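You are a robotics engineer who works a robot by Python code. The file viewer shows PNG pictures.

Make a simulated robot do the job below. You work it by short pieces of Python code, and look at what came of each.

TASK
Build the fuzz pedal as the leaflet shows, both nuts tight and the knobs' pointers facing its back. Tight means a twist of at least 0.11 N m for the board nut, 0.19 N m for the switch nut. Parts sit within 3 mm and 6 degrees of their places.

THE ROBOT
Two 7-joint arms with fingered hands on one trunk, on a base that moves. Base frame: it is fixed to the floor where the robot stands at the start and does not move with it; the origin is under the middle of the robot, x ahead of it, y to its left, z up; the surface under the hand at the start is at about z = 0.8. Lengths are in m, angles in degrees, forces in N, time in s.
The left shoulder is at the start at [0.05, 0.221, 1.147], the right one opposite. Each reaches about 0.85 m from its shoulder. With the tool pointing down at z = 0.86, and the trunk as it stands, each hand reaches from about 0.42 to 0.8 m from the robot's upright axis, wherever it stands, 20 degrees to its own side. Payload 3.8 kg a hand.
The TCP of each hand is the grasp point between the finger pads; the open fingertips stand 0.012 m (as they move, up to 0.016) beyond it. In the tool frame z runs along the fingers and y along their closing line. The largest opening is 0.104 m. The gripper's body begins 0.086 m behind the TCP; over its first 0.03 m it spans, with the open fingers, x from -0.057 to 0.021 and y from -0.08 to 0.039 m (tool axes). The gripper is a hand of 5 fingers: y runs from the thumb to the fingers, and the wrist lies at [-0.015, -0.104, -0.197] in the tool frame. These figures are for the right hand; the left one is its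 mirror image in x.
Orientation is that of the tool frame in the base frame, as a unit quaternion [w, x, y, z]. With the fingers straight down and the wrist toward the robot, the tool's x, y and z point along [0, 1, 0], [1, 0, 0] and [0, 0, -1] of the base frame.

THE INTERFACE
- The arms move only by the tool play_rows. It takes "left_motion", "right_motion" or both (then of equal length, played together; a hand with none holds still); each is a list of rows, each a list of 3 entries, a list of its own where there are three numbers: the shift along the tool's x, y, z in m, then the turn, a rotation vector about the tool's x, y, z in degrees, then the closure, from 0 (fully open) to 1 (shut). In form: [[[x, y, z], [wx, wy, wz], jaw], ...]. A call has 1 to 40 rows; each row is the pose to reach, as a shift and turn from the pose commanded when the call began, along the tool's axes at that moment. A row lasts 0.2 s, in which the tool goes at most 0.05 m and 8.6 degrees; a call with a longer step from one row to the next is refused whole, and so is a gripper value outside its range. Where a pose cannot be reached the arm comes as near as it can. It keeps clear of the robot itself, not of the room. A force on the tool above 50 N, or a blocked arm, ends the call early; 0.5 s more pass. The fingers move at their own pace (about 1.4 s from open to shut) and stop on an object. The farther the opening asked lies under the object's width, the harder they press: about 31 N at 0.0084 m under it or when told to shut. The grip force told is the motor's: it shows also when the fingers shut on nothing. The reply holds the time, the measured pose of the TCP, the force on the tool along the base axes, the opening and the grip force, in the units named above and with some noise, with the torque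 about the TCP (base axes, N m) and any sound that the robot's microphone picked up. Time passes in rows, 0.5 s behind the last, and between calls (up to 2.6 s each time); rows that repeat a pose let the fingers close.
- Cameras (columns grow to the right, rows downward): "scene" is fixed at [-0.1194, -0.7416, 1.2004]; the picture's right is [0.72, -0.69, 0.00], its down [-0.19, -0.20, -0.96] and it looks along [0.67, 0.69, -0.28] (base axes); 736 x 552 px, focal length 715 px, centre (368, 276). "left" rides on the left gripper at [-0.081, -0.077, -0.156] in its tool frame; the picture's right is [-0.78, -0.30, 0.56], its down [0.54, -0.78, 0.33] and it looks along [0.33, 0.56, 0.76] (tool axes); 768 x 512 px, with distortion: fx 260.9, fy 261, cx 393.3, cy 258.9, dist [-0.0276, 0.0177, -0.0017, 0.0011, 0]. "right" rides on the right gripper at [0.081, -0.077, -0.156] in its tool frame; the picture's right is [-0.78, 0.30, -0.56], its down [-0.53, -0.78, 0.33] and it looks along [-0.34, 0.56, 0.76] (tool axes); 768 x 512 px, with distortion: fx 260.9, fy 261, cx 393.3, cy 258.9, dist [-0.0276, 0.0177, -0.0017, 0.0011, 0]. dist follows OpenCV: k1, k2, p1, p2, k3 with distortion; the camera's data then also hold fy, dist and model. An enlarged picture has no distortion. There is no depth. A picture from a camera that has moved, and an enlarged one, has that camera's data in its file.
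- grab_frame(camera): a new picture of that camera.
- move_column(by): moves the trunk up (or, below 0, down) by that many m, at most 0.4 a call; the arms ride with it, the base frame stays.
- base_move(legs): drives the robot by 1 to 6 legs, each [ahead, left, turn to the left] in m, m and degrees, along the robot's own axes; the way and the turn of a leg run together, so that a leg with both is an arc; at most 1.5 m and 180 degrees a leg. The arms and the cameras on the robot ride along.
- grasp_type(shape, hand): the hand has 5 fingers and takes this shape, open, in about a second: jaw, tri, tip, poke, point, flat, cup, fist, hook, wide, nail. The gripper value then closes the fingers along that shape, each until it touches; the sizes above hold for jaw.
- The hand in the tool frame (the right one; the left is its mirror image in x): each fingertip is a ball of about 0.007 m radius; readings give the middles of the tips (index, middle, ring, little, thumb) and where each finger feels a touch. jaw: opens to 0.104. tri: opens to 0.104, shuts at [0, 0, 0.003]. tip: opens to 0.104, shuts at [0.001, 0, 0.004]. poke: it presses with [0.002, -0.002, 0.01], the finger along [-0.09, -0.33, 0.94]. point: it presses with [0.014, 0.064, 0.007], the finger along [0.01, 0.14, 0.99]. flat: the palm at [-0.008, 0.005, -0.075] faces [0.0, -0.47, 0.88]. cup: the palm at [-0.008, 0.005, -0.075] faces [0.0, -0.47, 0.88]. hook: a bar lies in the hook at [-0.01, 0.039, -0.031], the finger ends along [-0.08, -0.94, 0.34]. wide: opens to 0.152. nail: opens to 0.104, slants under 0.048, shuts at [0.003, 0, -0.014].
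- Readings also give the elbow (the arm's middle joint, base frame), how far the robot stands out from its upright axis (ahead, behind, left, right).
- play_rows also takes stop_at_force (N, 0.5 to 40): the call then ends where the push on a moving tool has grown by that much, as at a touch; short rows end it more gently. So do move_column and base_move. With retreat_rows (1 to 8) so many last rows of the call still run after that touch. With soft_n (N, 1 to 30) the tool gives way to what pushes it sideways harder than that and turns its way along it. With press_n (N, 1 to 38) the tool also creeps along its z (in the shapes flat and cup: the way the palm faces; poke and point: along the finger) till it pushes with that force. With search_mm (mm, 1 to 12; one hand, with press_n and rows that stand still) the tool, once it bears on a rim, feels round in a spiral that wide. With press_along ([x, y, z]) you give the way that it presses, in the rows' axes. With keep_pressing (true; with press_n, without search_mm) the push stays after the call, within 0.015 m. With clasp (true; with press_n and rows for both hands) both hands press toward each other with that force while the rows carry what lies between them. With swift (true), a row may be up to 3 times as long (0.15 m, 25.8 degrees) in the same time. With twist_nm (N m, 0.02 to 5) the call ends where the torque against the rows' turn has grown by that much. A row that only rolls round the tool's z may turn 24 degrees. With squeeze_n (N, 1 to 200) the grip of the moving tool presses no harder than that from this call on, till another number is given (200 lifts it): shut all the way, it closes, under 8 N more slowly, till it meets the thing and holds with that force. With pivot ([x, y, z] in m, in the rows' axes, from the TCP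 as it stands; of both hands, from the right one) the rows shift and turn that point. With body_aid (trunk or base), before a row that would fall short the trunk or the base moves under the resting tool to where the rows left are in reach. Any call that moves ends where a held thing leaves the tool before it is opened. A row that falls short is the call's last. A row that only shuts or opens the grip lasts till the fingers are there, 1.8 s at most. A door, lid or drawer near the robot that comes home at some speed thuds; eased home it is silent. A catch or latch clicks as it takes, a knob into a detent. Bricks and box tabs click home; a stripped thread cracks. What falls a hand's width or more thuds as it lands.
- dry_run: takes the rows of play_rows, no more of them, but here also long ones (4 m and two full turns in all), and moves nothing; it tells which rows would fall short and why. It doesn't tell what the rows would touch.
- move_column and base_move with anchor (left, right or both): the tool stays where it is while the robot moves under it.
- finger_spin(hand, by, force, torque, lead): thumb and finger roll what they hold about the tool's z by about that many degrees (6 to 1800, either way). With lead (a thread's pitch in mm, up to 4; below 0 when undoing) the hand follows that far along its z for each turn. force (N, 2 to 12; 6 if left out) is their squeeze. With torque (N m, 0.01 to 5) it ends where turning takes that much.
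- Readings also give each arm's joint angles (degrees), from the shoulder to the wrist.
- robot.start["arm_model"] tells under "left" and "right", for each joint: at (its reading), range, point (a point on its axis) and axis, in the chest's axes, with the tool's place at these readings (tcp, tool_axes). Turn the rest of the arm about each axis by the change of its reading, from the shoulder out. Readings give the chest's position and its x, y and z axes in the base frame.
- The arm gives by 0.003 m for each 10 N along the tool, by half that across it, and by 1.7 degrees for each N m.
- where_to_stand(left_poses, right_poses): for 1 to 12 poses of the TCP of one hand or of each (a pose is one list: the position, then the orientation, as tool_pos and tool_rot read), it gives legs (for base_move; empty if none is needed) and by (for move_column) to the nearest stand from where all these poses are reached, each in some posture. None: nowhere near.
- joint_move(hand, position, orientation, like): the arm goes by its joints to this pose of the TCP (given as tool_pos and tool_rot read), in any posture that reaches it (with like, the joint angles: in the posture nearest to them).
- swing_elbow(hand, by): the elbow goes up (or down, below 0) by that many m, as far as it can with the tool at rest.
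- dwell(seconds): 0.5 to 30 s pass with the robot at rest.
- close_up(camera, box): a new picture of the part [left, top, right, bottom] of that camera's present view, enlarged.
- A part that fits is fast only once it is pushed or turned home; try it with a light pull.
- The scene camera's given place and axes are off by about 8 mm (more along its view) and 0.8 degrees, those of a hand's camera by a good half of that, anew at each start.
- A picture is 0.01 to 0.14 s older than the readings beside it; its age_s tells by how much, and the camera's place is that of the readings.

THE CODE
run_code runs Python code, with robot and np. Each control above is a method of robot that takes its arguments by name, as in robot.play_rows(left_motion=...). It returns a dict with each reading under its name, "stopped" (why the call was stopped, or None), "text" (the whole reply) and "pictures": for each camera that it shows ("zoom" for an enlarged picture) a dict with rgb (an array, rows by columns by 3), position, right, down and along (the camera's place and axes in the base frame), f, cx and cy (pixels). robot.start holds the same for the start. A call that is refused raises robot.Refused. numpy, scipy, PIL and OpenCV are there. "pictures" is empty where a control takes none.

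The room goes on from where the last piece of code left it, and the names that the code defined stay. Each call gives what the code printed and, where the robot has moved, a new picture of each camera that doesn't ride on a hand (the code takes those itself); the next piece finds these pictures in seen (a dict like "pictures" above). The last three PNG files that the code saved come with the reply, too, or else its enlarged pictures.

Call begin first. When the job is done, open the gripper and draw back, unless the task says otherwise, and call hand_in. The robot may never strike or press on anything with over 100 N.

Request:
begin()

```text
The code runs in /workdir/runs/start0.
t: 0.0
left_tool_pos: [0.439, 0.3294, 1.0978]
left_tool_rot: [0.0, 0.707, 0.707, 0.004]
left_ft_force: [-0.5, 0.6, 0.1]
left_ft_torque: [0.01, 0.0, 0.04]
left_opening: 0.1038
left_gripper_force: 0.1
left_shape: jaw
left_fingertips: [[-0.0062, 0.0566, 0.0033], [0.0105, 0.0595, 0.0042], [0.0282, 0.0598, 0.0001], [0.0425, 0.0568, -0.0188], [-0.0005, -0.0595, 0.0027]]
left_joint angles: [50.4, 61.1, -4.7, 123.9, 65.4, -107.3, 32.1]
left_elbow: [0.1675, 0.4754, 1.0621]
right_tool_pos: [0.4849, -0.0314, 1.0919]
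right_tool_rot: [0.001, 0.707, 0.707, 0.001]
right_ft_force: [-0.4, 0.6, 0.4]
right_ft_torque: [-0.03, 0.0, 0.0]
right_opening: 0.1037
right_gripper_force: 0.1
right_shape: jaw
right_fingertips: [[0.0061, 0.0578, 0.0034], [-0.0108, 0.0586, 0.0042], [-0.0282, 0.0592, -0.0002], [-0.0433, 0.0572, -0.0194], [-0.0002, -0.059, 0.0016]]
right_joint angles: [97.7, 33.0, -66.3, 111.6, -118.1, 101.4, -110.4]
right_elbow: [0.3118, -0.3562, 1.1577]
trunk travel left (down, up): [-0.225, 0.231]
robot x, y, heading: [0.003, 0.004, -0.1]
stands out: [0.561, 0.318, 0.569, 0.41]
chest position: [0.002, 0.0165, 1.1544]
chest axes: [[0.9911, -0.0018, -0.1332], [0.0, 0.9999, -0.0138], [0.1332, 0.0137, 0.991]]
at 0 s; pictures: scene
```

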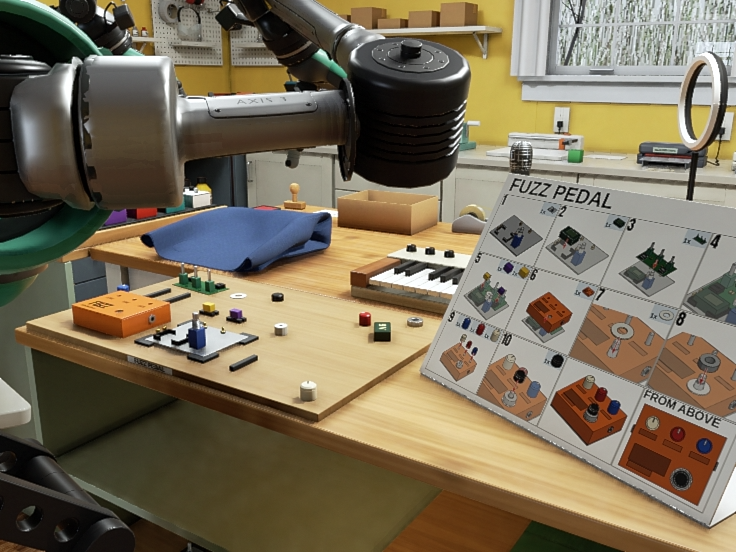

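```python
from PIL import Image
import os
print(os.getcwd())
def save(p,name):
    Image.fromarray(np.asarray(p['rgb']).astype(np.uint8)).save(name)
r=robot.close_up(camera='scene',box=[410,160,736,540])
print(r['text']); save(r['pictures']['zoom'],'z1.png')
print({k:v for k,v in r['pictures']['zoom'].items() if k!='rgb'}, r['pictures']['zoom']['rgb'].shape)
for c in ['left','right']:
    r=robot.grab_frame(camera=c); print(r['text']); save(r['pictures'][c],c+'.png')
    print({k:v for k,v in r['pictures'][c].items() if k!='rgb'})
print({k:v for k,v in robot.start.items() if k not in ('pictures','text')})
```

```text
/workdir/runs/start0
1.45 times; it has an f, cx and cy of its own
{'position': array([-0.1194, -0.7416,  1.2004]), 'right': array([ 0.7207, -0.6933,  0.    ]), 'down': array([-0.191 , -0.1985, -0.9613]), 'along': array([ 0.6665,  0.6928, -0.2754]), 'f': 1038.6, 'cx': 201.4, 'cy': 168.5, 'age_s': 0.039} (552, 736, 3)
taken
{'position': array([0.3629, 0.2476, 1.2528]), 'right': array([-0.2955, -0.7726, -0.562 ]), 'down': array([-0.7755,  0.5376, -0.3312]), 'along': array([ 0.5579,  0.3379, -0.758 ]), 'f': 260.9, 'cx': 393.3, 'cy': 258.9, 'fy': 261.0, 'dist': array([-0.0276,  0.0177, -0.0017,  0.0011,  0.    ]), 'model': 'radial', 'age_s': 0.048}
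taken
{'position': array([0.4062, 0.0502, 1.2478]), 'right': array([ 0.2934, -0.7753,  0.5592]), 'down': array([-0.776 , -0.5349, -0.3344]), 'along': array([ 0.5583, -0.3358, -0.7586]), 'f': 260.9, 'cx': 393.3, 'cy': 258.9, 'fy': 261.0, 'dist': array([-0.0276,  0.0177, -0.0017,  0.0011,  0.    ]), 'model': 'radial', 'age_s': 0.042}
{'stopped': None, 't': 0.0, 'left_tool_pos': [0.439, 0.3294, 1.0978], 'left_tool_rot': [0.0, 0.707, 0.707, 0.004], 'left_ft_force': [-0.5, 0.6, 0.1], 'left_ft_torque': [0.01, 0.0, 0.04], 'left_opening': 0.1038, 'left_gripper_force': 0.1, 'left_shape': 'jaw', 'left_fingertips': [[-0.0062, 0.0566, 0.0033], [0.0105, 0.0595, 0.0042], [0.0282, 0.0598, 0.0001], [0.0425, 0.0568, -0.0188], [-0.0005, -0.0595, 0.0027]], 'left_joint angles': [50.4, 61.1, -4.7, 123.9, 65.4, -107.3, 32.1], 'left_elbow': [0.1675, 0.4754, 1.0621], 'right_tool_pos': [0.4849, -0.0314, 1.0919], 'right_tool_rot': [0.001, 0.707, 0.707, 0.001], 'right_ft_force': [-0.4, 0.6, 0.4], 'right_ft_torque': [-0.03, 0.0, 0.0], 'right_opening': 0.1037, 'right_gripper_force': 0.1, 'right_shape': 'jaw', 'right_fingertips': [[0.0061, 0.0578, 0.0034], [-0.0108, 0.0586, 0.0042], [-0.0282, 0.0592, -0.0002], [-0.0433, 0.0572, -0.0194], [-0.0002, -0.059, 0.0016]], 'right_joint angles': [97.7, 33.0, -66.3, 111.6, -118.1, 101.4, -110.4], 'right_elbow': [0.3118, -0.3562, 1.1577], 'trunk travel left (down, up)': [-0.225, 0.231], 'robot x, y, heading': [0.003, 0.004, -0.1], 'stands out': [0.561, 0.318, 0.569, 0.41], 'chest position': [0.002, 0.0165, 1.1544], 'chest axes': [[0.9911, -0.0018, -0.1332], [0.0, 0.9999, -0.0138], [0.1332, 0.0137, 0.991]], 'arm_model': {'left': {'at': [50.38, 61.07, -4.66, 123.94, 65.43, -107.26, 32.06], 'range': [[-66.0, 170.0], [-23.0, 147.0], [-147.0, 147.0], [2.0, 144.0], [-164.0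, 164.0], [-115.0, 115.0], [-172.0, 172.0]], 'point': [[0.0487, 0.1363, 0.0014], [0.0486, 0.2053, 0.0023], [0.0809, 0.2824, -0.0239], [0.1768, 0.4609, -0.0639], [0.2363, 0.4259, 0.0205], [0.3192, 0.3075, 0.1904], [0.3577, 0.309, 0.1511]], 'axis': [[0.0018, -0.9999, -0.0137], [0.6436, -0.0093, 0.7653], [-0.3686, -0.8801, 0.2994], [0.6162, -0.4724, -0.6301], [-0.3716, 0.531, -0.7615], [-0.3753, -0.8362, -0.3999], [-0.7006, -0.0266, 0.713]], 'slides': [False, False, False, False, False, False, False], 'tcp': [0.4485, 0.2991, 0.008], 'tool_axes': [[-0.0041, 0.9994, 0.0332], [0.9915, -0.0003, 0.1302], [0.1301, 0.0335, -0.9909]]}, 'right': {'at': [97.74, 32.99, -66.27, 111.61, -118.06, 101.38, -110.43], 'range': [[-66.0, 170.0], [-23.0, 147.0], [-147.0, 147.0], [2.0, 144.0], [-164.0, 164.0], [-115.0, 115.0], [-172.0, 172.0]], 'point': [[0.0492, -0.1679, -0.0028], [0.0494, -0.2369, -0.0037], [0.1223, -0.2846, 0.005], [0.3057, -0.3733, 0.0392], [0.3443, -0.2846, 0.0894], [0.3675, -0.0818, 0.1794], [0.406, -0.0807, 0.1401]], 'axis': [[0.0018, -0.9999, -0.0137], [0.1271, 0.0138, -0.9918], [0.8329, -0.5444, 0.0992], [-0.3331, -0.3501, 0.8755], [0.1041, 0.9092, 0.4032], [-0.6703, 0.3636, -0.6469], [0.6998, 0.0196, -0.7141]], 'slides': [False, False, False, False, False, False, False], 'tcp': [0.4965, -0.0619, -0.0023], 'tool_axes': [[-0.0025, 0.9997, 0.025], [0.9916, -0.0007, 0.129], [0.129, 0.0251, -0.9913]]}}}
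at 0 s; pictures: z1.png, left.png, right.png
```

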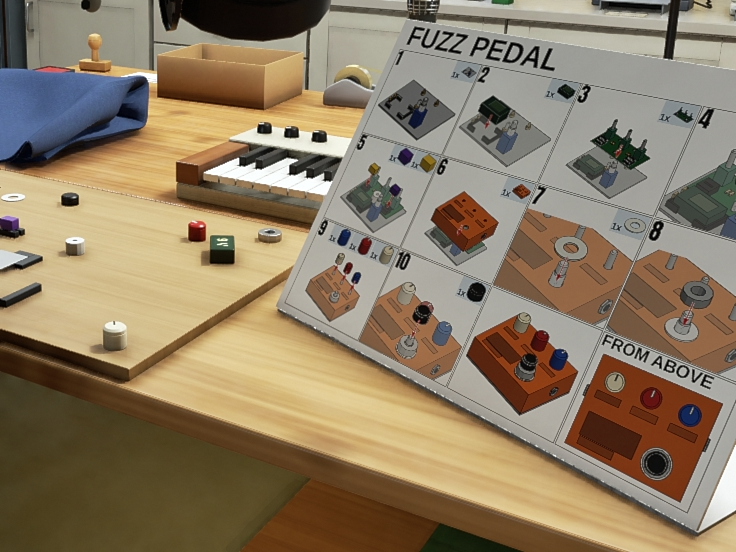

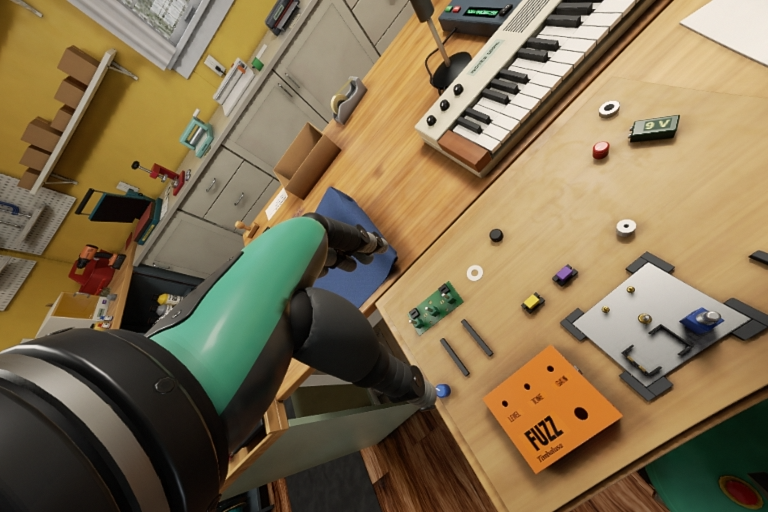

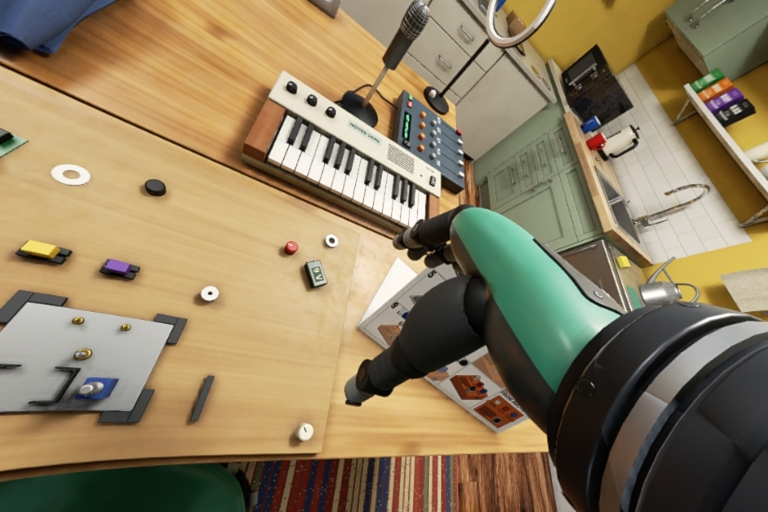

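```python
def zoom(cam,box,name):
    r=robot.close_up(camera=cam,box=[int(b) for b in box]); p=r['pictures']['zoom']; save(p,name); return p
zoom('scene',[475,185,620,290],'z1.png')
zoom('scene',[600,215,736,325],'z2.png')
zoom('scene',[450,245,600,350],'z3.png')
```

```text
at 0 s; pictures: z1.png, z2.png, z3.png
```

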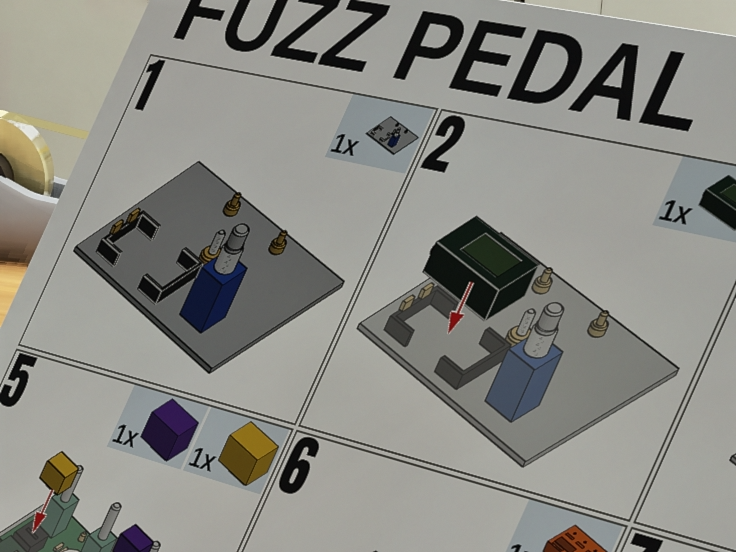

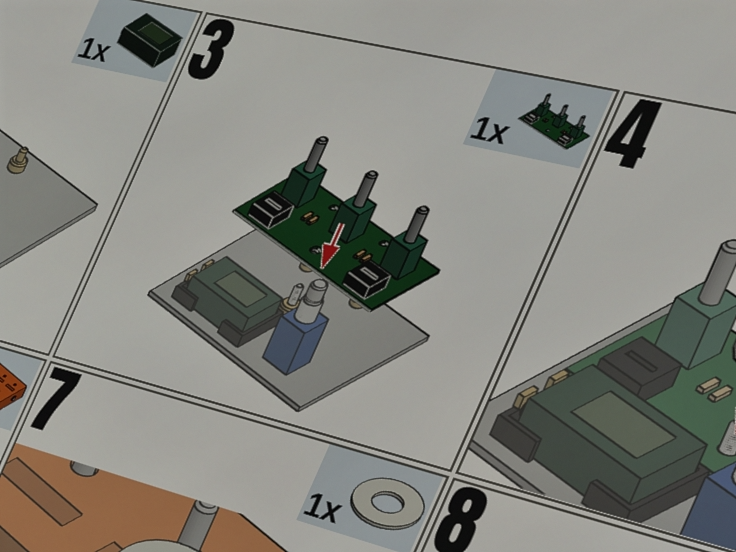

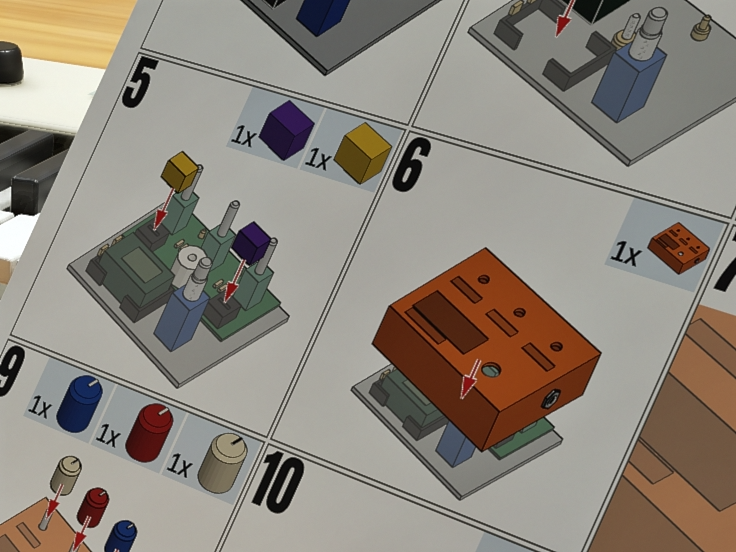

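```python
zoom('scene',[565,280,736,405],'z1.png')
zoom('scene',[425,305,575,430],'z2.png')
zoom('scene',[545,350,736,520],'z3.png')
```

```text
at 0 s; pictures: z1.png, z2.png, z3.png
```

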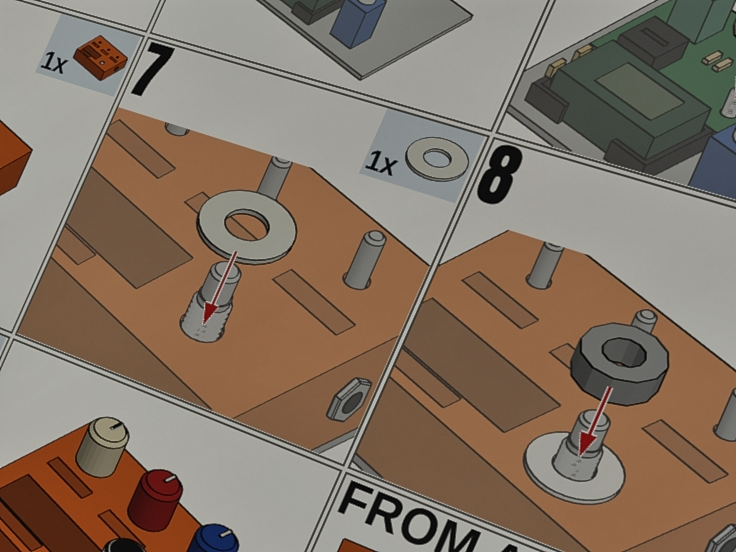

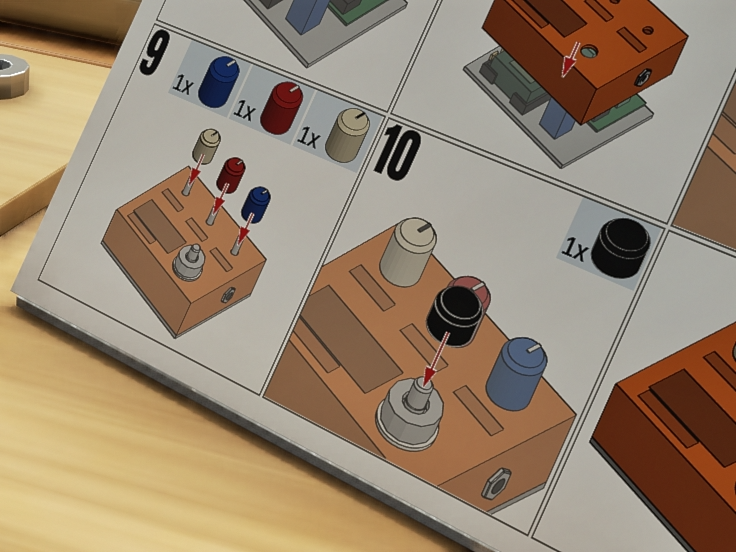

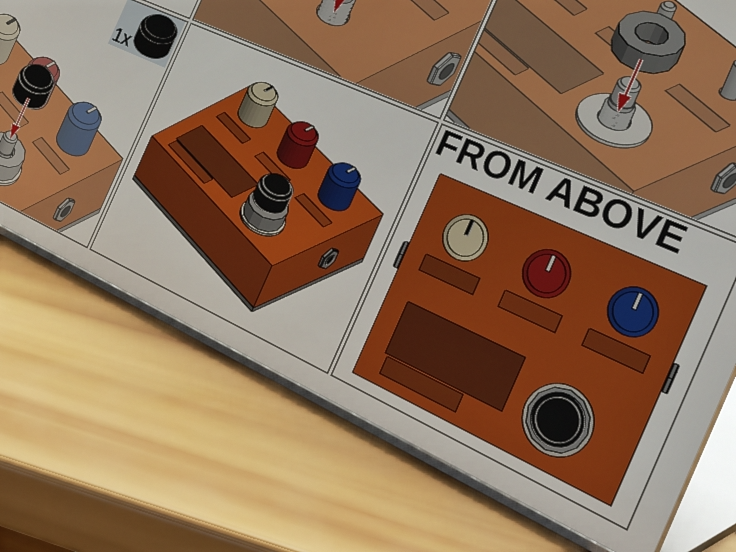

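```python
zoom('scene',[60,255,280,420],'z1.png')
zoom('left',[540,230,768,420],'z2.png')
zoom('left',[390,220,600,400],'z3.png')
```

```text
at 0 s; pictures: z1.png, z2.png, z3.png
```

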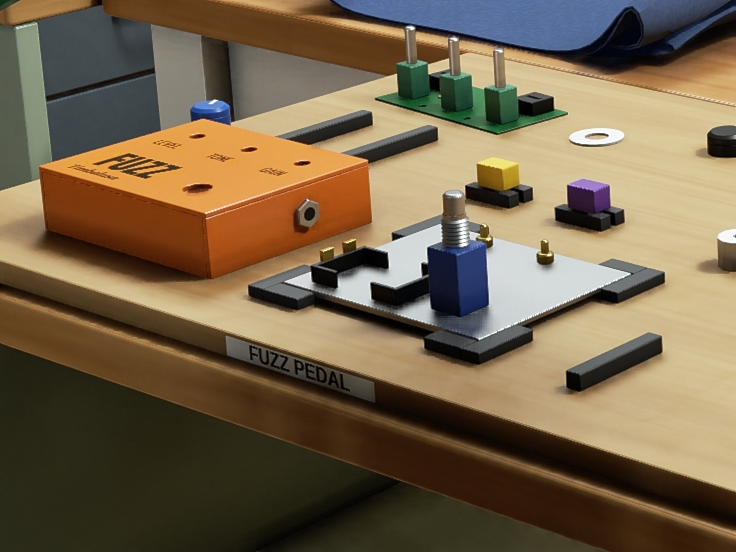

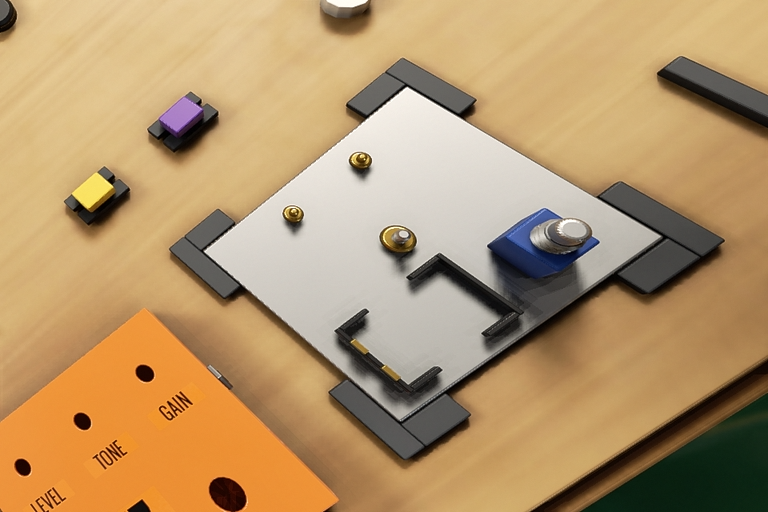

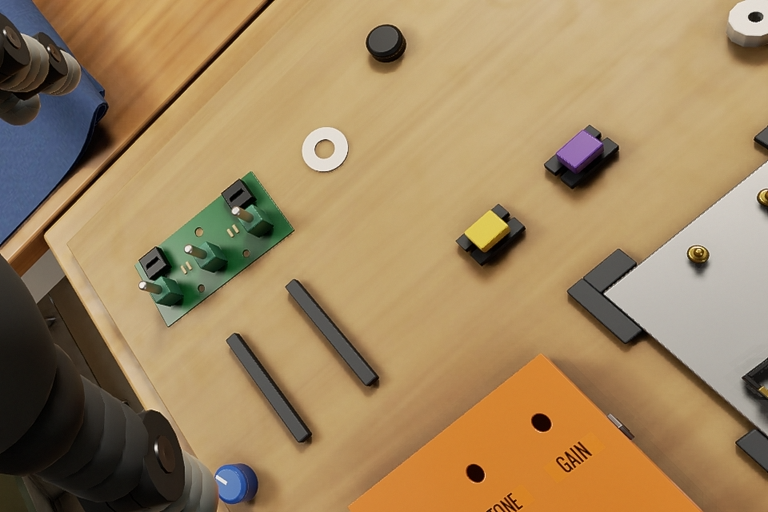

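```python
p=zoom('left',[570,80,700,170],'z1.png'); print({k:v for k,v in p.items() if k!='rgb'})
zoom('scene',[340,300,440,360],'z2.png')
zoom('right',[350,260,540,440],'z3.png')
print([m for m in dir(robot) if not m.startswith('_')])
```

```text
{'position': array([0.3629, 0.2476, 1.2528]), 'right': array([-0.2955, -0.7726, -0.562 ]), 'down': array([-0.7755,  0.5376, -0.3312]), 'along': array([ 0.5579,  0.3379, -0.758 ]), 'f': 1459.3, 'cx': -967.6, 'cy': 1004.2, 'age_s': 0.048}
['Refused', 'start']
at 0 s; pictures: z1.png, z2.png, z3.png
```

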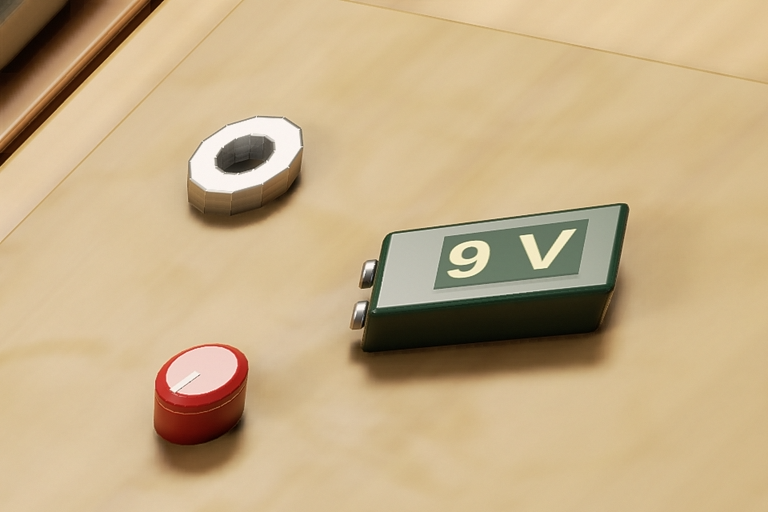

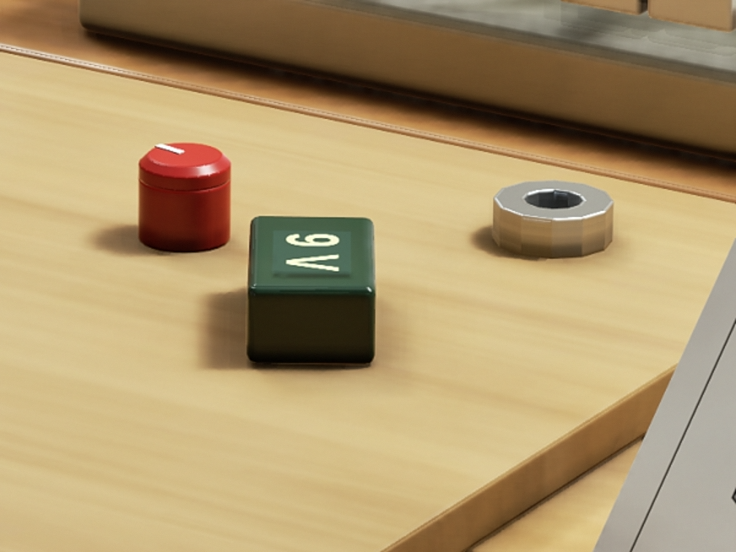

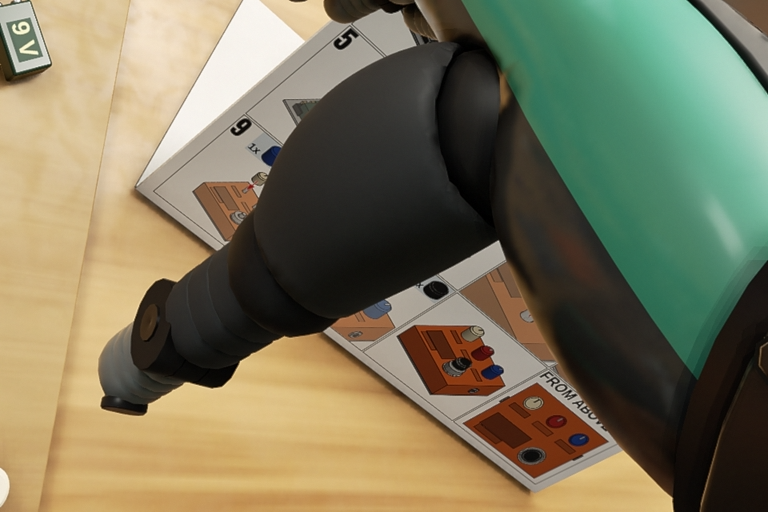

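```python
lib = r'''
import numpy as np, cv2, pickle
from PIL import Image, ImageDraw
from scipy.spatial.transform import Rotation as Rot
np.set_printoptions(precision=4, suppress=True, linewidth=160)
def upd(r):
    S.update({k:v for k,v in r.items() if k not in ('pictures',)}); return r
def q2R(q): return Rot.from_quat([q[1],q[2],q[3],q[0]]).as_matrix()
def R2q(R):
    q=Rot.from_matrix(R).as_quat(); return [float(q[3]),float(q[0]),float(q[1]),float(q[2])]
def P(h): return np.array(S[h+'_tool_pos'],float)
def RR(h): return q2R(S[h+'_tool_rot'])
R0=np.array([[0,1,0],[1,0,0],[0,0,-1.]])
def Rz(a): return Rot.from_euler('z',a,degrees=True).as_matrix()
def Rx(a): return Rot.from_euler('x',a,degrees=True).as_matrix()
def Ry(a): return Rot.from_euler('y',a,degrees=True).as_matrix()
def down(yaw): return Rz(yaw)@R0
def yaw_of(R): return float(np.degrees(np.arctan2(R[1,1],R[0,1])))
def brief(h,r=None):
    R=RR(h)
    print(h,'t',S['t'],'pos',P(h),'yaw %.1f'%yaw_of(R),'z',R[:,2].round(3),'F',S[h+'_ft_force'],'T',S[h+'_ft_torque'],'open',S[h+'_opening'],'grip',S[h+'_gripper_force'],'stopped',S.get('stopped'))
def extra(r):
    known=('t:','left_','right_','trunk travel','robot x','stands out','chest ')
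    for l in r['text'].split('\n'):
        if not l.startswith(known) or 'touch' in l or 'mean' in l: print('   >',l)
def mkrows(h,pos,R,jaw,step=0.04,astep=8,hold=0,p0=None,Rs=None):
    p0=P(h) if p0 is None else p0; Rs=RR(h) if Rs is None else Rs
    d=Rs.T@(np.array(pos)-p0)
    w=np.degrees(Rot.from_matrix(Rs.T@R).as_rotvec()) if R is not None else np.zeros(3)
    n=max(1,int(np.ceil(max(np.linalg.norm(d)/step,np.linalg.norm(w)/astep))))
    rows=[[(d*i/n).tolist(),(w*i/n).tolist(),float(jaw)] for i in range(1,n+1)]
    return rows+[rows[-1]]*hold
def play(h,rows,quiet=False,**kw):
    r=upd(robot.play_rows(**{h+'_motion':rows},**kw)); JAW[h]=rows[-1][2]
    if not quiet: brief(h); extra(r)
    return r
def goto(h,pos=None,R=None,jaw=None,step=0.04,astep=8,hold=0,quiet=False,**kw):
    pos=P(h) if pos is None else pos
    jaw=JAW[h] if jaw is None else jaw
    return play(h,mkrows(h,pos,R,jaw,step,astep,hold),quiet=quiet,**kw)
def rel(h,d=(0,0,0),w=(0,0,0),jaw=None,step=0.04,astep=8,hold=0,quiet=False,**kw):
    """shift d and turn w in base axes, from the commanded pose"""
    jaw=JAW[h] if jaw is None else jaw
    Rs=RR(h); d=Rs.T@np.array(d,float); w=Rs.T@np.array(w,float)
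    n=max(1,int(np.ceil(max(np.linalg.norm(d)/step,np.linalg.norm(w)/astep))))
    rows=[[(d*i/n).tolist(),(w*i/n).tolist(),float(jaw)] for i in range(1,n+1)]
    return play(h,rows+[rows[-1]]*hold,quiet=quiet,**kw)
def save(p,name): Image.fromarray(np.asarray(p['rgb']).astype(np.uint8)).save(name)
def grab(cam,name=None):
    p=robot.grab_frame(camera=cam)['pictures'][cam]; p['cam']=cam
    if name: save(p,name)
    return p
def zoom(cam,box,name=None):
    p=robot.close_up(camera=cam,box=[int(round(b)) for b in box])['pictures']['zoom']; p['cam']=cam
    if name: save(p,name)
    return p
def campose(p):
    Rc=np.array([p['right'],p['down'],p['along']],float).T
    u,s,vt=np.linalg.svd(Rc); Rc=u@vt
    c=np.array(p['position'],float)
    k=CAL.get(p.get('cam'))
    if k is not None:
        c=c+Rc@k[3:6]; Rc=Rc@Rot.from_rotvec(k[:3]).as_matrix()
    return c,Rc
def Kof(p): return np.array([[p['f'],0,p['cx']],[0,p.get('fy',p['f']),p['cy']],[0,0,1.]]), np.array(p.get('dist',np.zeros(5)),float)
def ray(p,uv):
    K,D=Kof(p); c,Rc=campose(p)
    n=cv2.undistortPoints(np.array(uv,float).reshape(-1,1,2),K,D).reshape(-1,2)
    d=np.c_[n,np.ones(len(n))]@Rc.T
    return c,d/np.linalg.norm(d,axis=1,keepdims=True)
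def onz(p,uv,z):
    c,d=ray(p,uv); X=c+d*((z-c[2])/d[:,2:3]); return X[0] if np.ndim(uv)==1 else X
def proj(p,X):
    K,D=Kof(p); c,Rc=campose(p); Y=(np.array(X,float).reshape(-1,3)-c)@Rc
    uv=cv2.projectPoints(Y,np.zeros(3),np.zeros(3),K,D)[0].reshape(-1,2)
    return uv[0] if np.ndim(X)==1 else uv
def tri(obs):
    A=np.zeros((3,3));b=np.zeros(3);L=[]
    for p,uv in obs:
        c,d=ray(p,uv); d=d[0]; M=np.eye(3)-np.outer(d,d); A+=M;b+=M@c;L.append((M,c))
    X=np.linalg.solve(A,b); return X,[round(float(np.linalg.norm(M@(X-c)))*1000,2) for M,c in L]
'''
open('lib.py','w').write(lib)
S={k:v for k,v in robot.start.items() if k!='pictures'}; JAW={'left':0.,'right':0.}; CAL={}
exec(lib)
L0=grab('left'); R0p=grab('right'); SC=grab('scene')
for i in range(3):
    p=grab('left'); print(p['position'],p['along'])
pts={'washer':((475,273),(70,174),(239,296)),'cap':((496,234),(154,186),(278,295)),'bnut':((626,226),(209,292),(281,326)),'snut':((609,107),(331,240),(415,319)),'red':((601,148),(291,246),(365,315)),'purple':((565,272),(118,266),(236,311)),'yellow':((532,300),(40,247),(209,305))}
for k,(a,b,c) in pts.items():
    print(k,*tri([(L0,a),(R0p,b)]),*tri([(L0,a),(R0p,b),(SC,c)]))
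```

```text
[0.3629 0.2476 1.2528] [ 0.5579  0.3379 -0.758 ]
[0.3629 0.2476 1.2528] [ 0.5579  0.3379 -0.758 ]
[0.3629 0.2476 1.2528] [ 0.5579  0.3379 -0.758 ]
washer [0.5494 0.3027 0.825 ] [3.34, 3.34] [0.5569 0.305  0.8128] [1.42, 7.66, 6.69]
cap [0.5864 0.2388 0.8337] [3.83, 3.83] [0.5954 0.2396 0.8205] [2.12, 8.13, 6.35]
bnut [0.4938 0.1022 0.8349] [2.41, 2.41] [0.4985 0.0997 0.824 ] [1.5, 5.72, 4.34]
snut [ 0.6691 -0.0024  0.8347] [3.32, 3.32] [ 0.6831 -0.0102  0.8169] [3.24, 7.36, 4.32]
red [0.6138 0.0491 0.8378] [2.43, 2.43] [0.6234 0.0443 0.8244] [1.74, 6.51, 4.93]
purple [0.476  0.1941 0.8385] [3.29, 3.29] [0.4796 0.1936 0.83  ] [1.96, 6.01, 4.43]
yellow [0.4625 0.2507 0.8399] [3.2, 3.2] [0.466  0.2516 0.83  ] [2.1, 5.96, 4.24]
at 0 s; pictures: none, as the robot has not moved
```

```python
print('leaflet',onz(SC,[(420,376),(708,525)],0.8))
print('board corners',onz(SC,[(25,323),(318,415),(455,318)],0.815))
print('plate',onz(L0,[(648,262),(752,319),(646,387),(573,322)],0.825))
def dry(h,pos,R):
    rows=mkrows(h,pos,R,JAW[h],step=4,astep=400)
    return robot.dry_run(**{h+'_motion':rows})
for h in ['left','right']:
    for yaw in [-90,-45,0,45,90]:
        r=dry(h,[0.36,0.14,0.86],down(yaw)); print(h,yaw,r['text'])
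print(r.keys())
```

```text
leaflet [[ 0.5568 -0.1412  0.8   ]
 [ 0.4991 -0.5487  0.8   ]]
board corners [[ 0.2314  0.4106  0.815 ]
 [ 0.3632 -0.1558  0.815 ]
 [ 0.7433 -0.0486  0.815 ]]
plate [[0.4465 0.1128 0.825 ]
 [0.3572 0.0908 0.825 ]
 [0.3294 0.2045 0.825 ]
 [0.4195 0.2243 0.825 ]]
left -90 every row is in reach
left fingertips at the last pose, as now bent (base frame): [[0.355, 0.081, 0.856], [0.372, 0.08, 0.855], [0.389, 0.079, 0.859], [0.404, 0.082, 0.878], [0.361, 0.198, 0.858]]
left -45 every row is in reach
left fingertips at the last pose, as now bent (base frame): [[0.397, 0.094, 0.856], [0.41, 0.105, 0.855], [0.423, 0.117, 0.859], [0.431, 0.129, 0.878], [0.319, 0.181, 0.858]]
left 0 left hand would fall short: row 1 (row 1: joint 4 at its end (1 is at the shoulder); short by 0.158 m and 0.0 degrees; the last pose is in reach with the trunk moved by 0.05 m; with body_aid the robot looks for a place from which the rows are in reach)
left fingertips at the last pose, as now bent (base frame): [[0.419, 0.133, 0.856], [0.42, 0.15, 0.855], [0.421, 0.167, 0.859], [0.418, 0.182, 0.878], [0.302, 0.139, 0.858]]
left 45 left hand would fall short: row 1 (row 1: joint 4 at its end (1 is at the shoulder); short by 0.146 m and 21.0 degrees; another posture of the arm reaches the last pose; with body_aid the robot looks for a place from which the rows are in reach)
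left fingertips at the last pose, as now bent (base frame): [[0.406, 0.176, 0.856], [0.394, 0.189, 0.855], [0.383, 0.202, 0.86], [0.37, 0.21, 0.879], [0.319, 0.098, 0.858]]
left 90 left hand would fall short: row 1 (row 1: joint 6, 7 at its end (1 is at the shoulder); short by 0.019 m and 5.0 degrees; another posture of the arm reaches the last pose; with body_aid the robot looks for a place from which the rows are in reach)
left fingertips at the last pose, as now bent (base frame): [[0.366, 0.197, 0.857], [0.349, 0.198, 0.856], [0.333, 0.199, 0.86], [0.318, 0.196, 0.879], [0.361, 0.08, 0.857]]
right -90 every row is in reach
right fingertips at the last pose, as now bent (base frame): [[0.368, 0.079, 0.855], [0.351, 0.078, 0.854], [0.334, 0.078, 0.858], [0.319, 0.08, 0.877], [0.362, 0.196, 0.856]]
right -45 every row is in reach
right fingertips at the last pose, as now bent (base frame): [[0.407, 0.101, 0.855], [0.396, 0.088, 0.854], [0.384, 0.076, 0.858], [0.372, 0.067, 0.877], [0.32, 0.179, 0.856]]
right 0 every row is in reach
right fingertips at the last pose, as now bent (base frame): [[0.42, 0.143, 0.855], [0.421, 0.126, 0.854], [0.421, 0.109, 0.858], [0.419, 0.094, 0.877], [0.303, 0.137, 0.856]]
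right 45 every row is in reach
right fingertips at the last pose, as now bent (base frame): [[0.399, 0.183, 0.855], [0.411, 0.171, 0.854], [0.423, 0.159, 0.858], [0.432, 0.147, 0.877], [0.32, 0.096, 0.856]]
right 90 right hand would fall short: row 1 (row 1: joint 7 at its end (1 is at the shoulder); short by 0.021 m and 6.0 degrees; another posture of the arm reaches the last pose; with body_aid the robot looks for a place from which the rows are in reach)
right fingertips at the last pose, as now bent (base frame): [[0.356, 0.195, 0.855], [0.373, 0.196, 0.854], [0.39, 0.196, 0.858], [0.405, 0.194, 0.877], [0.362, 0.078, 0.856]]
dict_keys(['stopped', 'text', 'right hand would fall short', 'right fingertips at the last pose, as now bent (base frame)', 'pictures'])
at 0 s; pictures: scene
```

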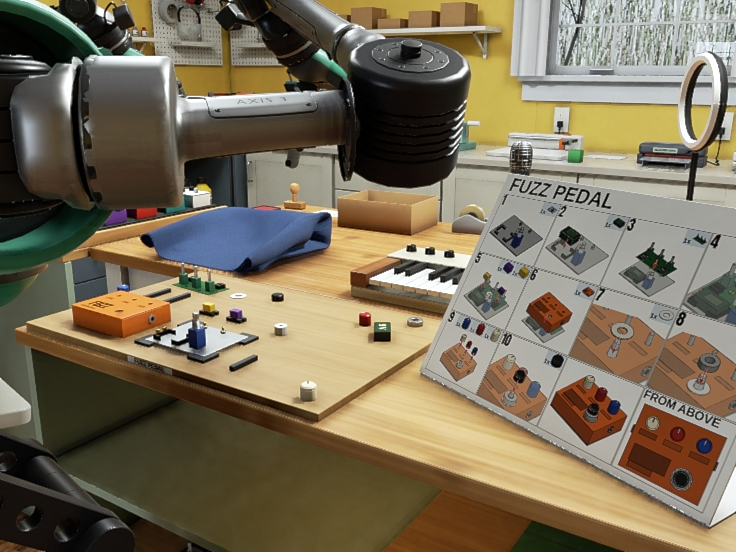

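```python
r=upd(robot.base_move(legs=[[-0.085,0.04,0],[0,0,13.7]])); print(r['text'])
L1=grab('left','left.png'); R1=grab('right','right.png')
```

```text
t: 2.1
left_tool_pos: [0.2618, 0.4651, 1.0979]
left_tool_rot: [-0.001, 0.618, 0.786, 0.006]
left_ft_force: [0.7, -0.5, 0.2]
left_ft_torque: [0.03, -0.01, -0.03]
left_opening: 0.1038
left_gripper_force: 0.0
left_shape: jaw
left_fingertips: [[-0.0062, 0.0566, 0.0033], [0.0105, 0.0595, 0.0042], [0.0282, 0.0598, 0.0001], [0.0425, 0.0568, -0.0188], [-0.0005, -0.0595, 0.0027]]
left_joint angles: [50.2, 60.4, -4.2, 124.1, 64.9, -107.8, 31.8]
left_elbow: [-0.0336, 0.5386, 1.0537]
right_tool_pos: [0.3933, 0.1251, 1.093]
right_tool_rot: [0.004, 0.618, 0.787, 0.0]
right_ft_force: [-1.0, 0.3, 0.3]
right_ft_torque: [-0.02, -0.01, 0.01]
right_opening: 0.1037
right_gripper_force: 0.1
right_shape: jaw
right_fingertips: [[0.0061, 0.0578, 0.0034], [-0.0108, 0.0586, 0.0042], [-0.0282, 0.0592, -0.0002], [-0.0433, 0.0572, -0.0194], [-0.0002, -0.059, 0.0016]]
right_joint angles: [97.9, 33.1, -66.3, 111.8, -118.1, 101.5, -110.4]
right_elbow: [0.2978, -0.2292, 1.1551]
trunk travel left (down, up): [-0.225, 0.232]
robot x, y, heading: [-0.0845, 0.0421, 13.4]
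stands out: [0.561, 0.389, 0.568, 0.41]
chest position: [-0.0879, 0.0555, 1.1537]
chest axes: [[0.963, 0.2342, -0.1334], [-0.2381, 0.9711, -0.0137], [0.1263, 0.045, 0.991]]
at 2 s; pictures: scene, left.png, right.png
```

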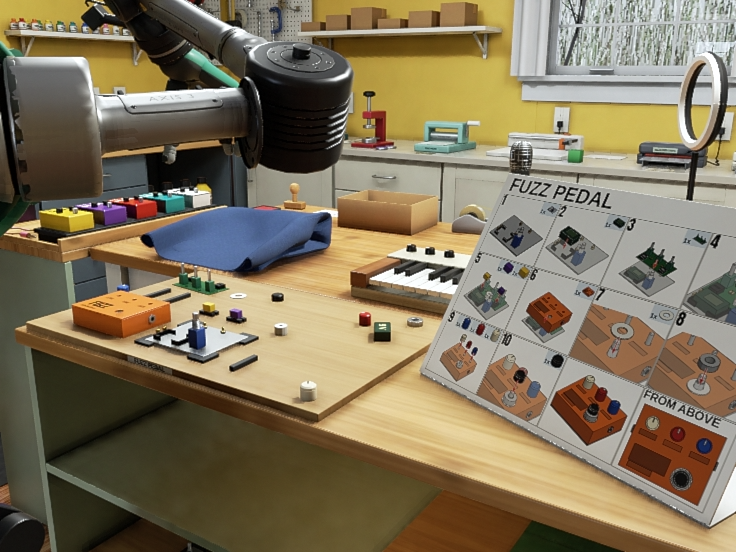

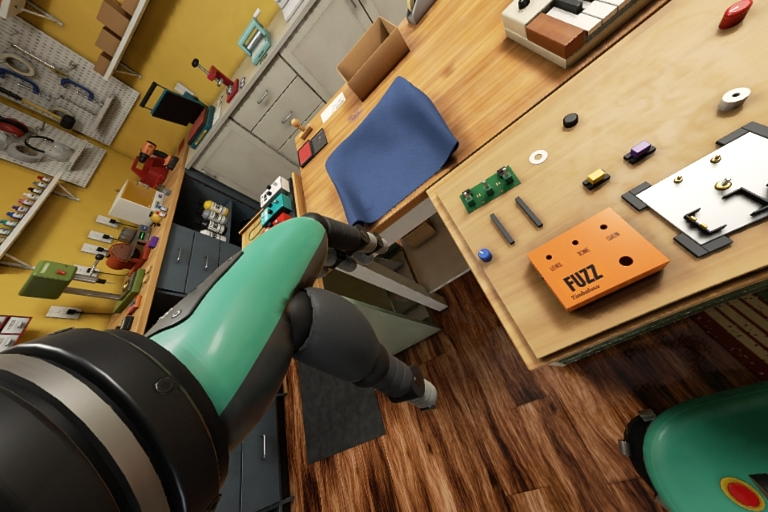

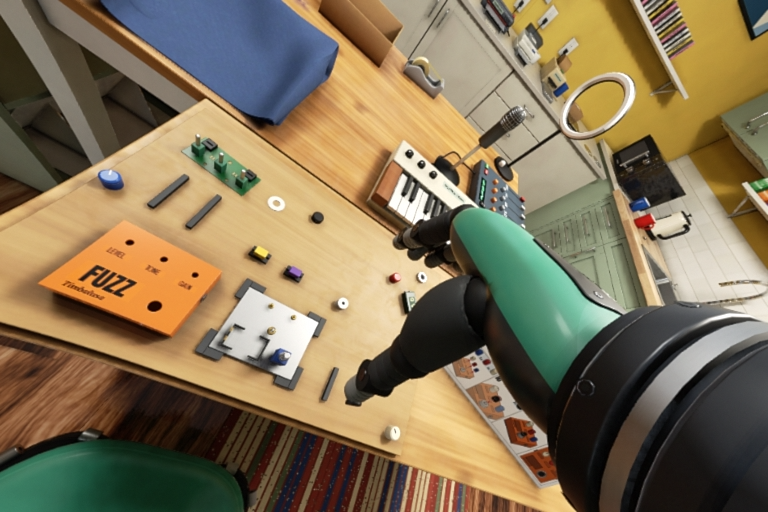

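```python
FT={}
for shp in ['tri','nail','tip']:
    r=upd(robot.grasp_type(shape=shp,hand='right')); JAW['right']=0
    print(shp,0,S['right_opening'],S['right_fingertips'])
    for j in [0.5,0.7,0.8,0.9,1.0]:
        r=rel('right',jaw=j,hold=2,quiet=True)
        print(shp,j,S['right_opening'],S['right_fingertips'],P('right'))
        FT[shp,j]=(S['right_opening'],S['right_fingertips'])
        if j==0.8: zoom('right',[290,210,530,370],shp+'.png')
    rel('right',jaw=0,quiet=True)
print(r['text'])
```

```text
tri 0 0.1023 [[0.0083, 0.0575, 0.0027], [-0.0086, 0.0592, 0.0036], [-0.025, -0.0074, -0.0517], [-0.0372, -0.0089, -0.056], [-0.0002, -0.059, 0.0016]]
tri 0.5 0.0524 [[0.0091, 0.0332, 0.0039], [-0.0088, 0.0331, 0.0036], [-0.0252, -0.0071, -0.0547], [-0.0372, -0.0075, -0.0617], [-0.0004, -0.0342, 0.0031]] [0.3931 0.1226 1.091 ]
tri 0.7 0.0287 [[0.0081, 0.0215, 0.0048], [-0.0086, 0.0225, 0.0039], [-0.0252, -0.0071, -0.0547], [-0.0363, -0.0085, -0.0623], [-0.0001, -0.023, 0.0024]] [0.3927 0.123  1.091 ]
tri 0.8 0.0206 [[0.008, 0.0162, 0.0044], [-0.0098, 0.0172, 0.0036], [-0.0252, -0.0071, -0.0547], [-0.0372, -0.008, -0.0623], [-0.0006, -0.0168, 0.0034]] [0.3927 0.123  1.091 ]
tri 0.9 0.01 [[0.0091, 0.012, 0.004], [-0.0094, 0.012, 0.0043], [-0.0254, -0.0067, -0.0562], [-0.0353, -0.0073, -0.0619], [0.0002, -0.0124, 0.0029]] [0.3927 0.123  1.091 ]
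tri 1.0 0.0 [[0.0084, -0.0016, 0.0015], [-0.0108, -0.0067, -0.0037], [-0.0249, -0.0069, -0.0595], [-0.0359, -0.0073, -0.0657], [-0.0006, 0.0096, -0.0039]] [0.3927 0.123  1.091 ]
nail 0 0.0951 [[0.0016, 0.0566, 0.0031], [-0.0093, -0.0031, -0.0448], [-0.0237, -0.007, -0.0554], [-0.0359, -0.008, -0.0624], [0.0, -0.0599, 0.0002]]
nail 0.5 0.0524 [[0.0001, 0.0322, -0.0106], [-0.0096, -0.0027, -0.0469], [-0.0249, -0.0069, -0.0562], [-0.0359, -0.008, -0.0624], [0.0001, -0.0331, -0.0116]] [0.3927 0.123  1.091 ]
nail 0.7 0.0306 [[0.0016, 0.0227, -0.0124], [-0.0094, -0.0044, -0.0477], [-0.0252, -0.0073, -0.0544], [-0.0359, -0.008, -0.0624], [0.002, -0.0227, -0.015]] [0.3927 0.123  1.091 ]
nail 0.8 0.0207 [[0.002, 0.0186, -0.0148], [-0.0094, -0.0044, -0.0477], [-0.0252, -0.0073, -0.0544], [-0.0359, -0.008, -0.0624], [0.0018, -0.0191, -0.0157]] [0.3927 0.123  1.091 ]
nail 0.9 0.0109 [[0.0035, 0.0127, -0.014], [-0.0094, -0.0044, -0.0477], [-0.0252, -0.0073, -0.0544], [-0.0359, -0.008, -0.0624], [0.0031, -0.013, -0.0147]] [0.3927 0.123  1.091 ]
nail 1.0 0.0 [[0.0057, 0.0021, -0.014], [-0.0083, -0.004, -0.0511], [-0.0248, -0.0065, -0.0587], [-0.0365, -0.0082, -0.0655], [0.0033, -0.0081, -0.015]] [0.3927 0.123  1.091 ]
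tip 0 0.0925 [[0.0, 0.0589, 0.0022], [-0.0092, -0.0038, -0.0478], [-0.0242, -0.0068, -0.0563], [-0.0355, -0.0087, -0.0626], [0.0001, -0.0594, 0.0019]]
tip 0.5 0.0529 [[-0.0007, 0.0324, 0.0044], [-0.0091, -0.0046, -0.0473], [-0.0244, -0.0075, -0.0549], [-0.0372, -0.0081, -0.0613], [-0.0005, -0.0353, 0.0029]] [0.3928 0.123  1.091 ]
tip 0.7 0.0298 [[-0.0002, 0.0223, 0.0043], [-0.0083, -0.004, -0.048], [-0.025, -0.0068, -0.056], [-0.0373, -0.0084, -0.0625], [-0.0004, -0.0234, 0.0022]] [0.3927 0.123  1.091 ]
tip 0.8 0.0178 [[0.0011, 0.0168, 0.0036], [-0.0095, -0.0044, -0.0464], [-0.0256, -0.007, -0.0551], [-0.0373, -0.0084, -0.0625], [0.0003, -0.0185, 0.002]] [0.3927 0.123  1.091 ]
tip 0.9 0.0078 [[0.0001, 0.0114, 0.0039], [-0.0095, -0.0044, -0.0464], [-0.0256, -0.007, -0.0551], [-0.0373, -0.0084, -0.0625], [-0.0005, -0.0133, 0.003]] [0.3927 0.123  1.091 ]
tip 1.0 0.0001 [[0.003, -0.0022, 0.0019], [-0.0088, -0.0037, -0.0529], [-0.0253, -0.0065, -0.0609], [-0.0361, -0.0078, -0.0671], [-0.0067, -0.0001, 0.0004]] [0.3928 0.123  1.091 ]
t: 34.5
left_tool_pos: [0.2623, 0.465, 1.0978]
left_tool_rot: [-0.001, 0.618, 0.786, 0.006]
left_ft_force: [0.0, 0.8, 0.0]
left_mean force: [-0.13, -0.08, -0.09]
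left_ft_torque: [0.02, -0.03, 0.01]
left_opening: 0.1038
left_gripper_force: 0.0
left_shape: jaw
left_fingertips: [[-0.0062, 0.0566, 0.0033], [0.0105, 0.0595, 0.0042], [0.0282, 0.0598, 0.0001], [0.0425, 0.0568, -0.0188], [-0.0005, -0.0595, 0.0027]]
left_joint angles: [50.3, 60.4, -4.2, 124.1, 64.9, -107.8, 31.8]
left_elbow: [-0.0336, 0.5386, 1.0537]
right_tool_pos: [0.3928, 0.123, 1.091]
right_tool_rot: [0.003, 0.618, 0.787, 0.0]
right_ft_force: [0.0, 0.0, -0.3]
right_mean force: [-0.03, -0.06, -0.07]
right_ft_torque: [0.04, 0.01, 0.0]
right_opening: 0.0001
right_gripper_force: 31.3
right_shape: tip
right_fingertips: [[0.003, -0.0022, 0.0019], [-0.0088, -0.0037, -0.0529], [-0.0253, -0.0065, -0.0609], [-0.0361, -0.0078, -0.0671], [-0.0067, -0.0001, 0.0004]]
right_joint angles: [97.7, 33.3, -66.3, 111.8, -118.2, 101.3, -110.5]
right_elbow: [0.2999, -0.2327, 1.1567]
right joints allow a turn about the tool's z of: [130.0, -50.0]
trunk travel left (down, up): [-0.225, 0.232]
robot x, y, heading: [-0.0845, 0.0422, 13.3]
stands out: [0.528, 0.389, 0.568, 0.411]
chest position: [-0.0877, 0.0557, 1.1537]
chest axes: [[0.9632, 0.2332, -0.1336], [-0.2371, 0.9714, -0.0138], [0.1266, 0.045, 0.9909]]
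at 40 s; pictures: scene, tri.png, nail.png, tip.png
```

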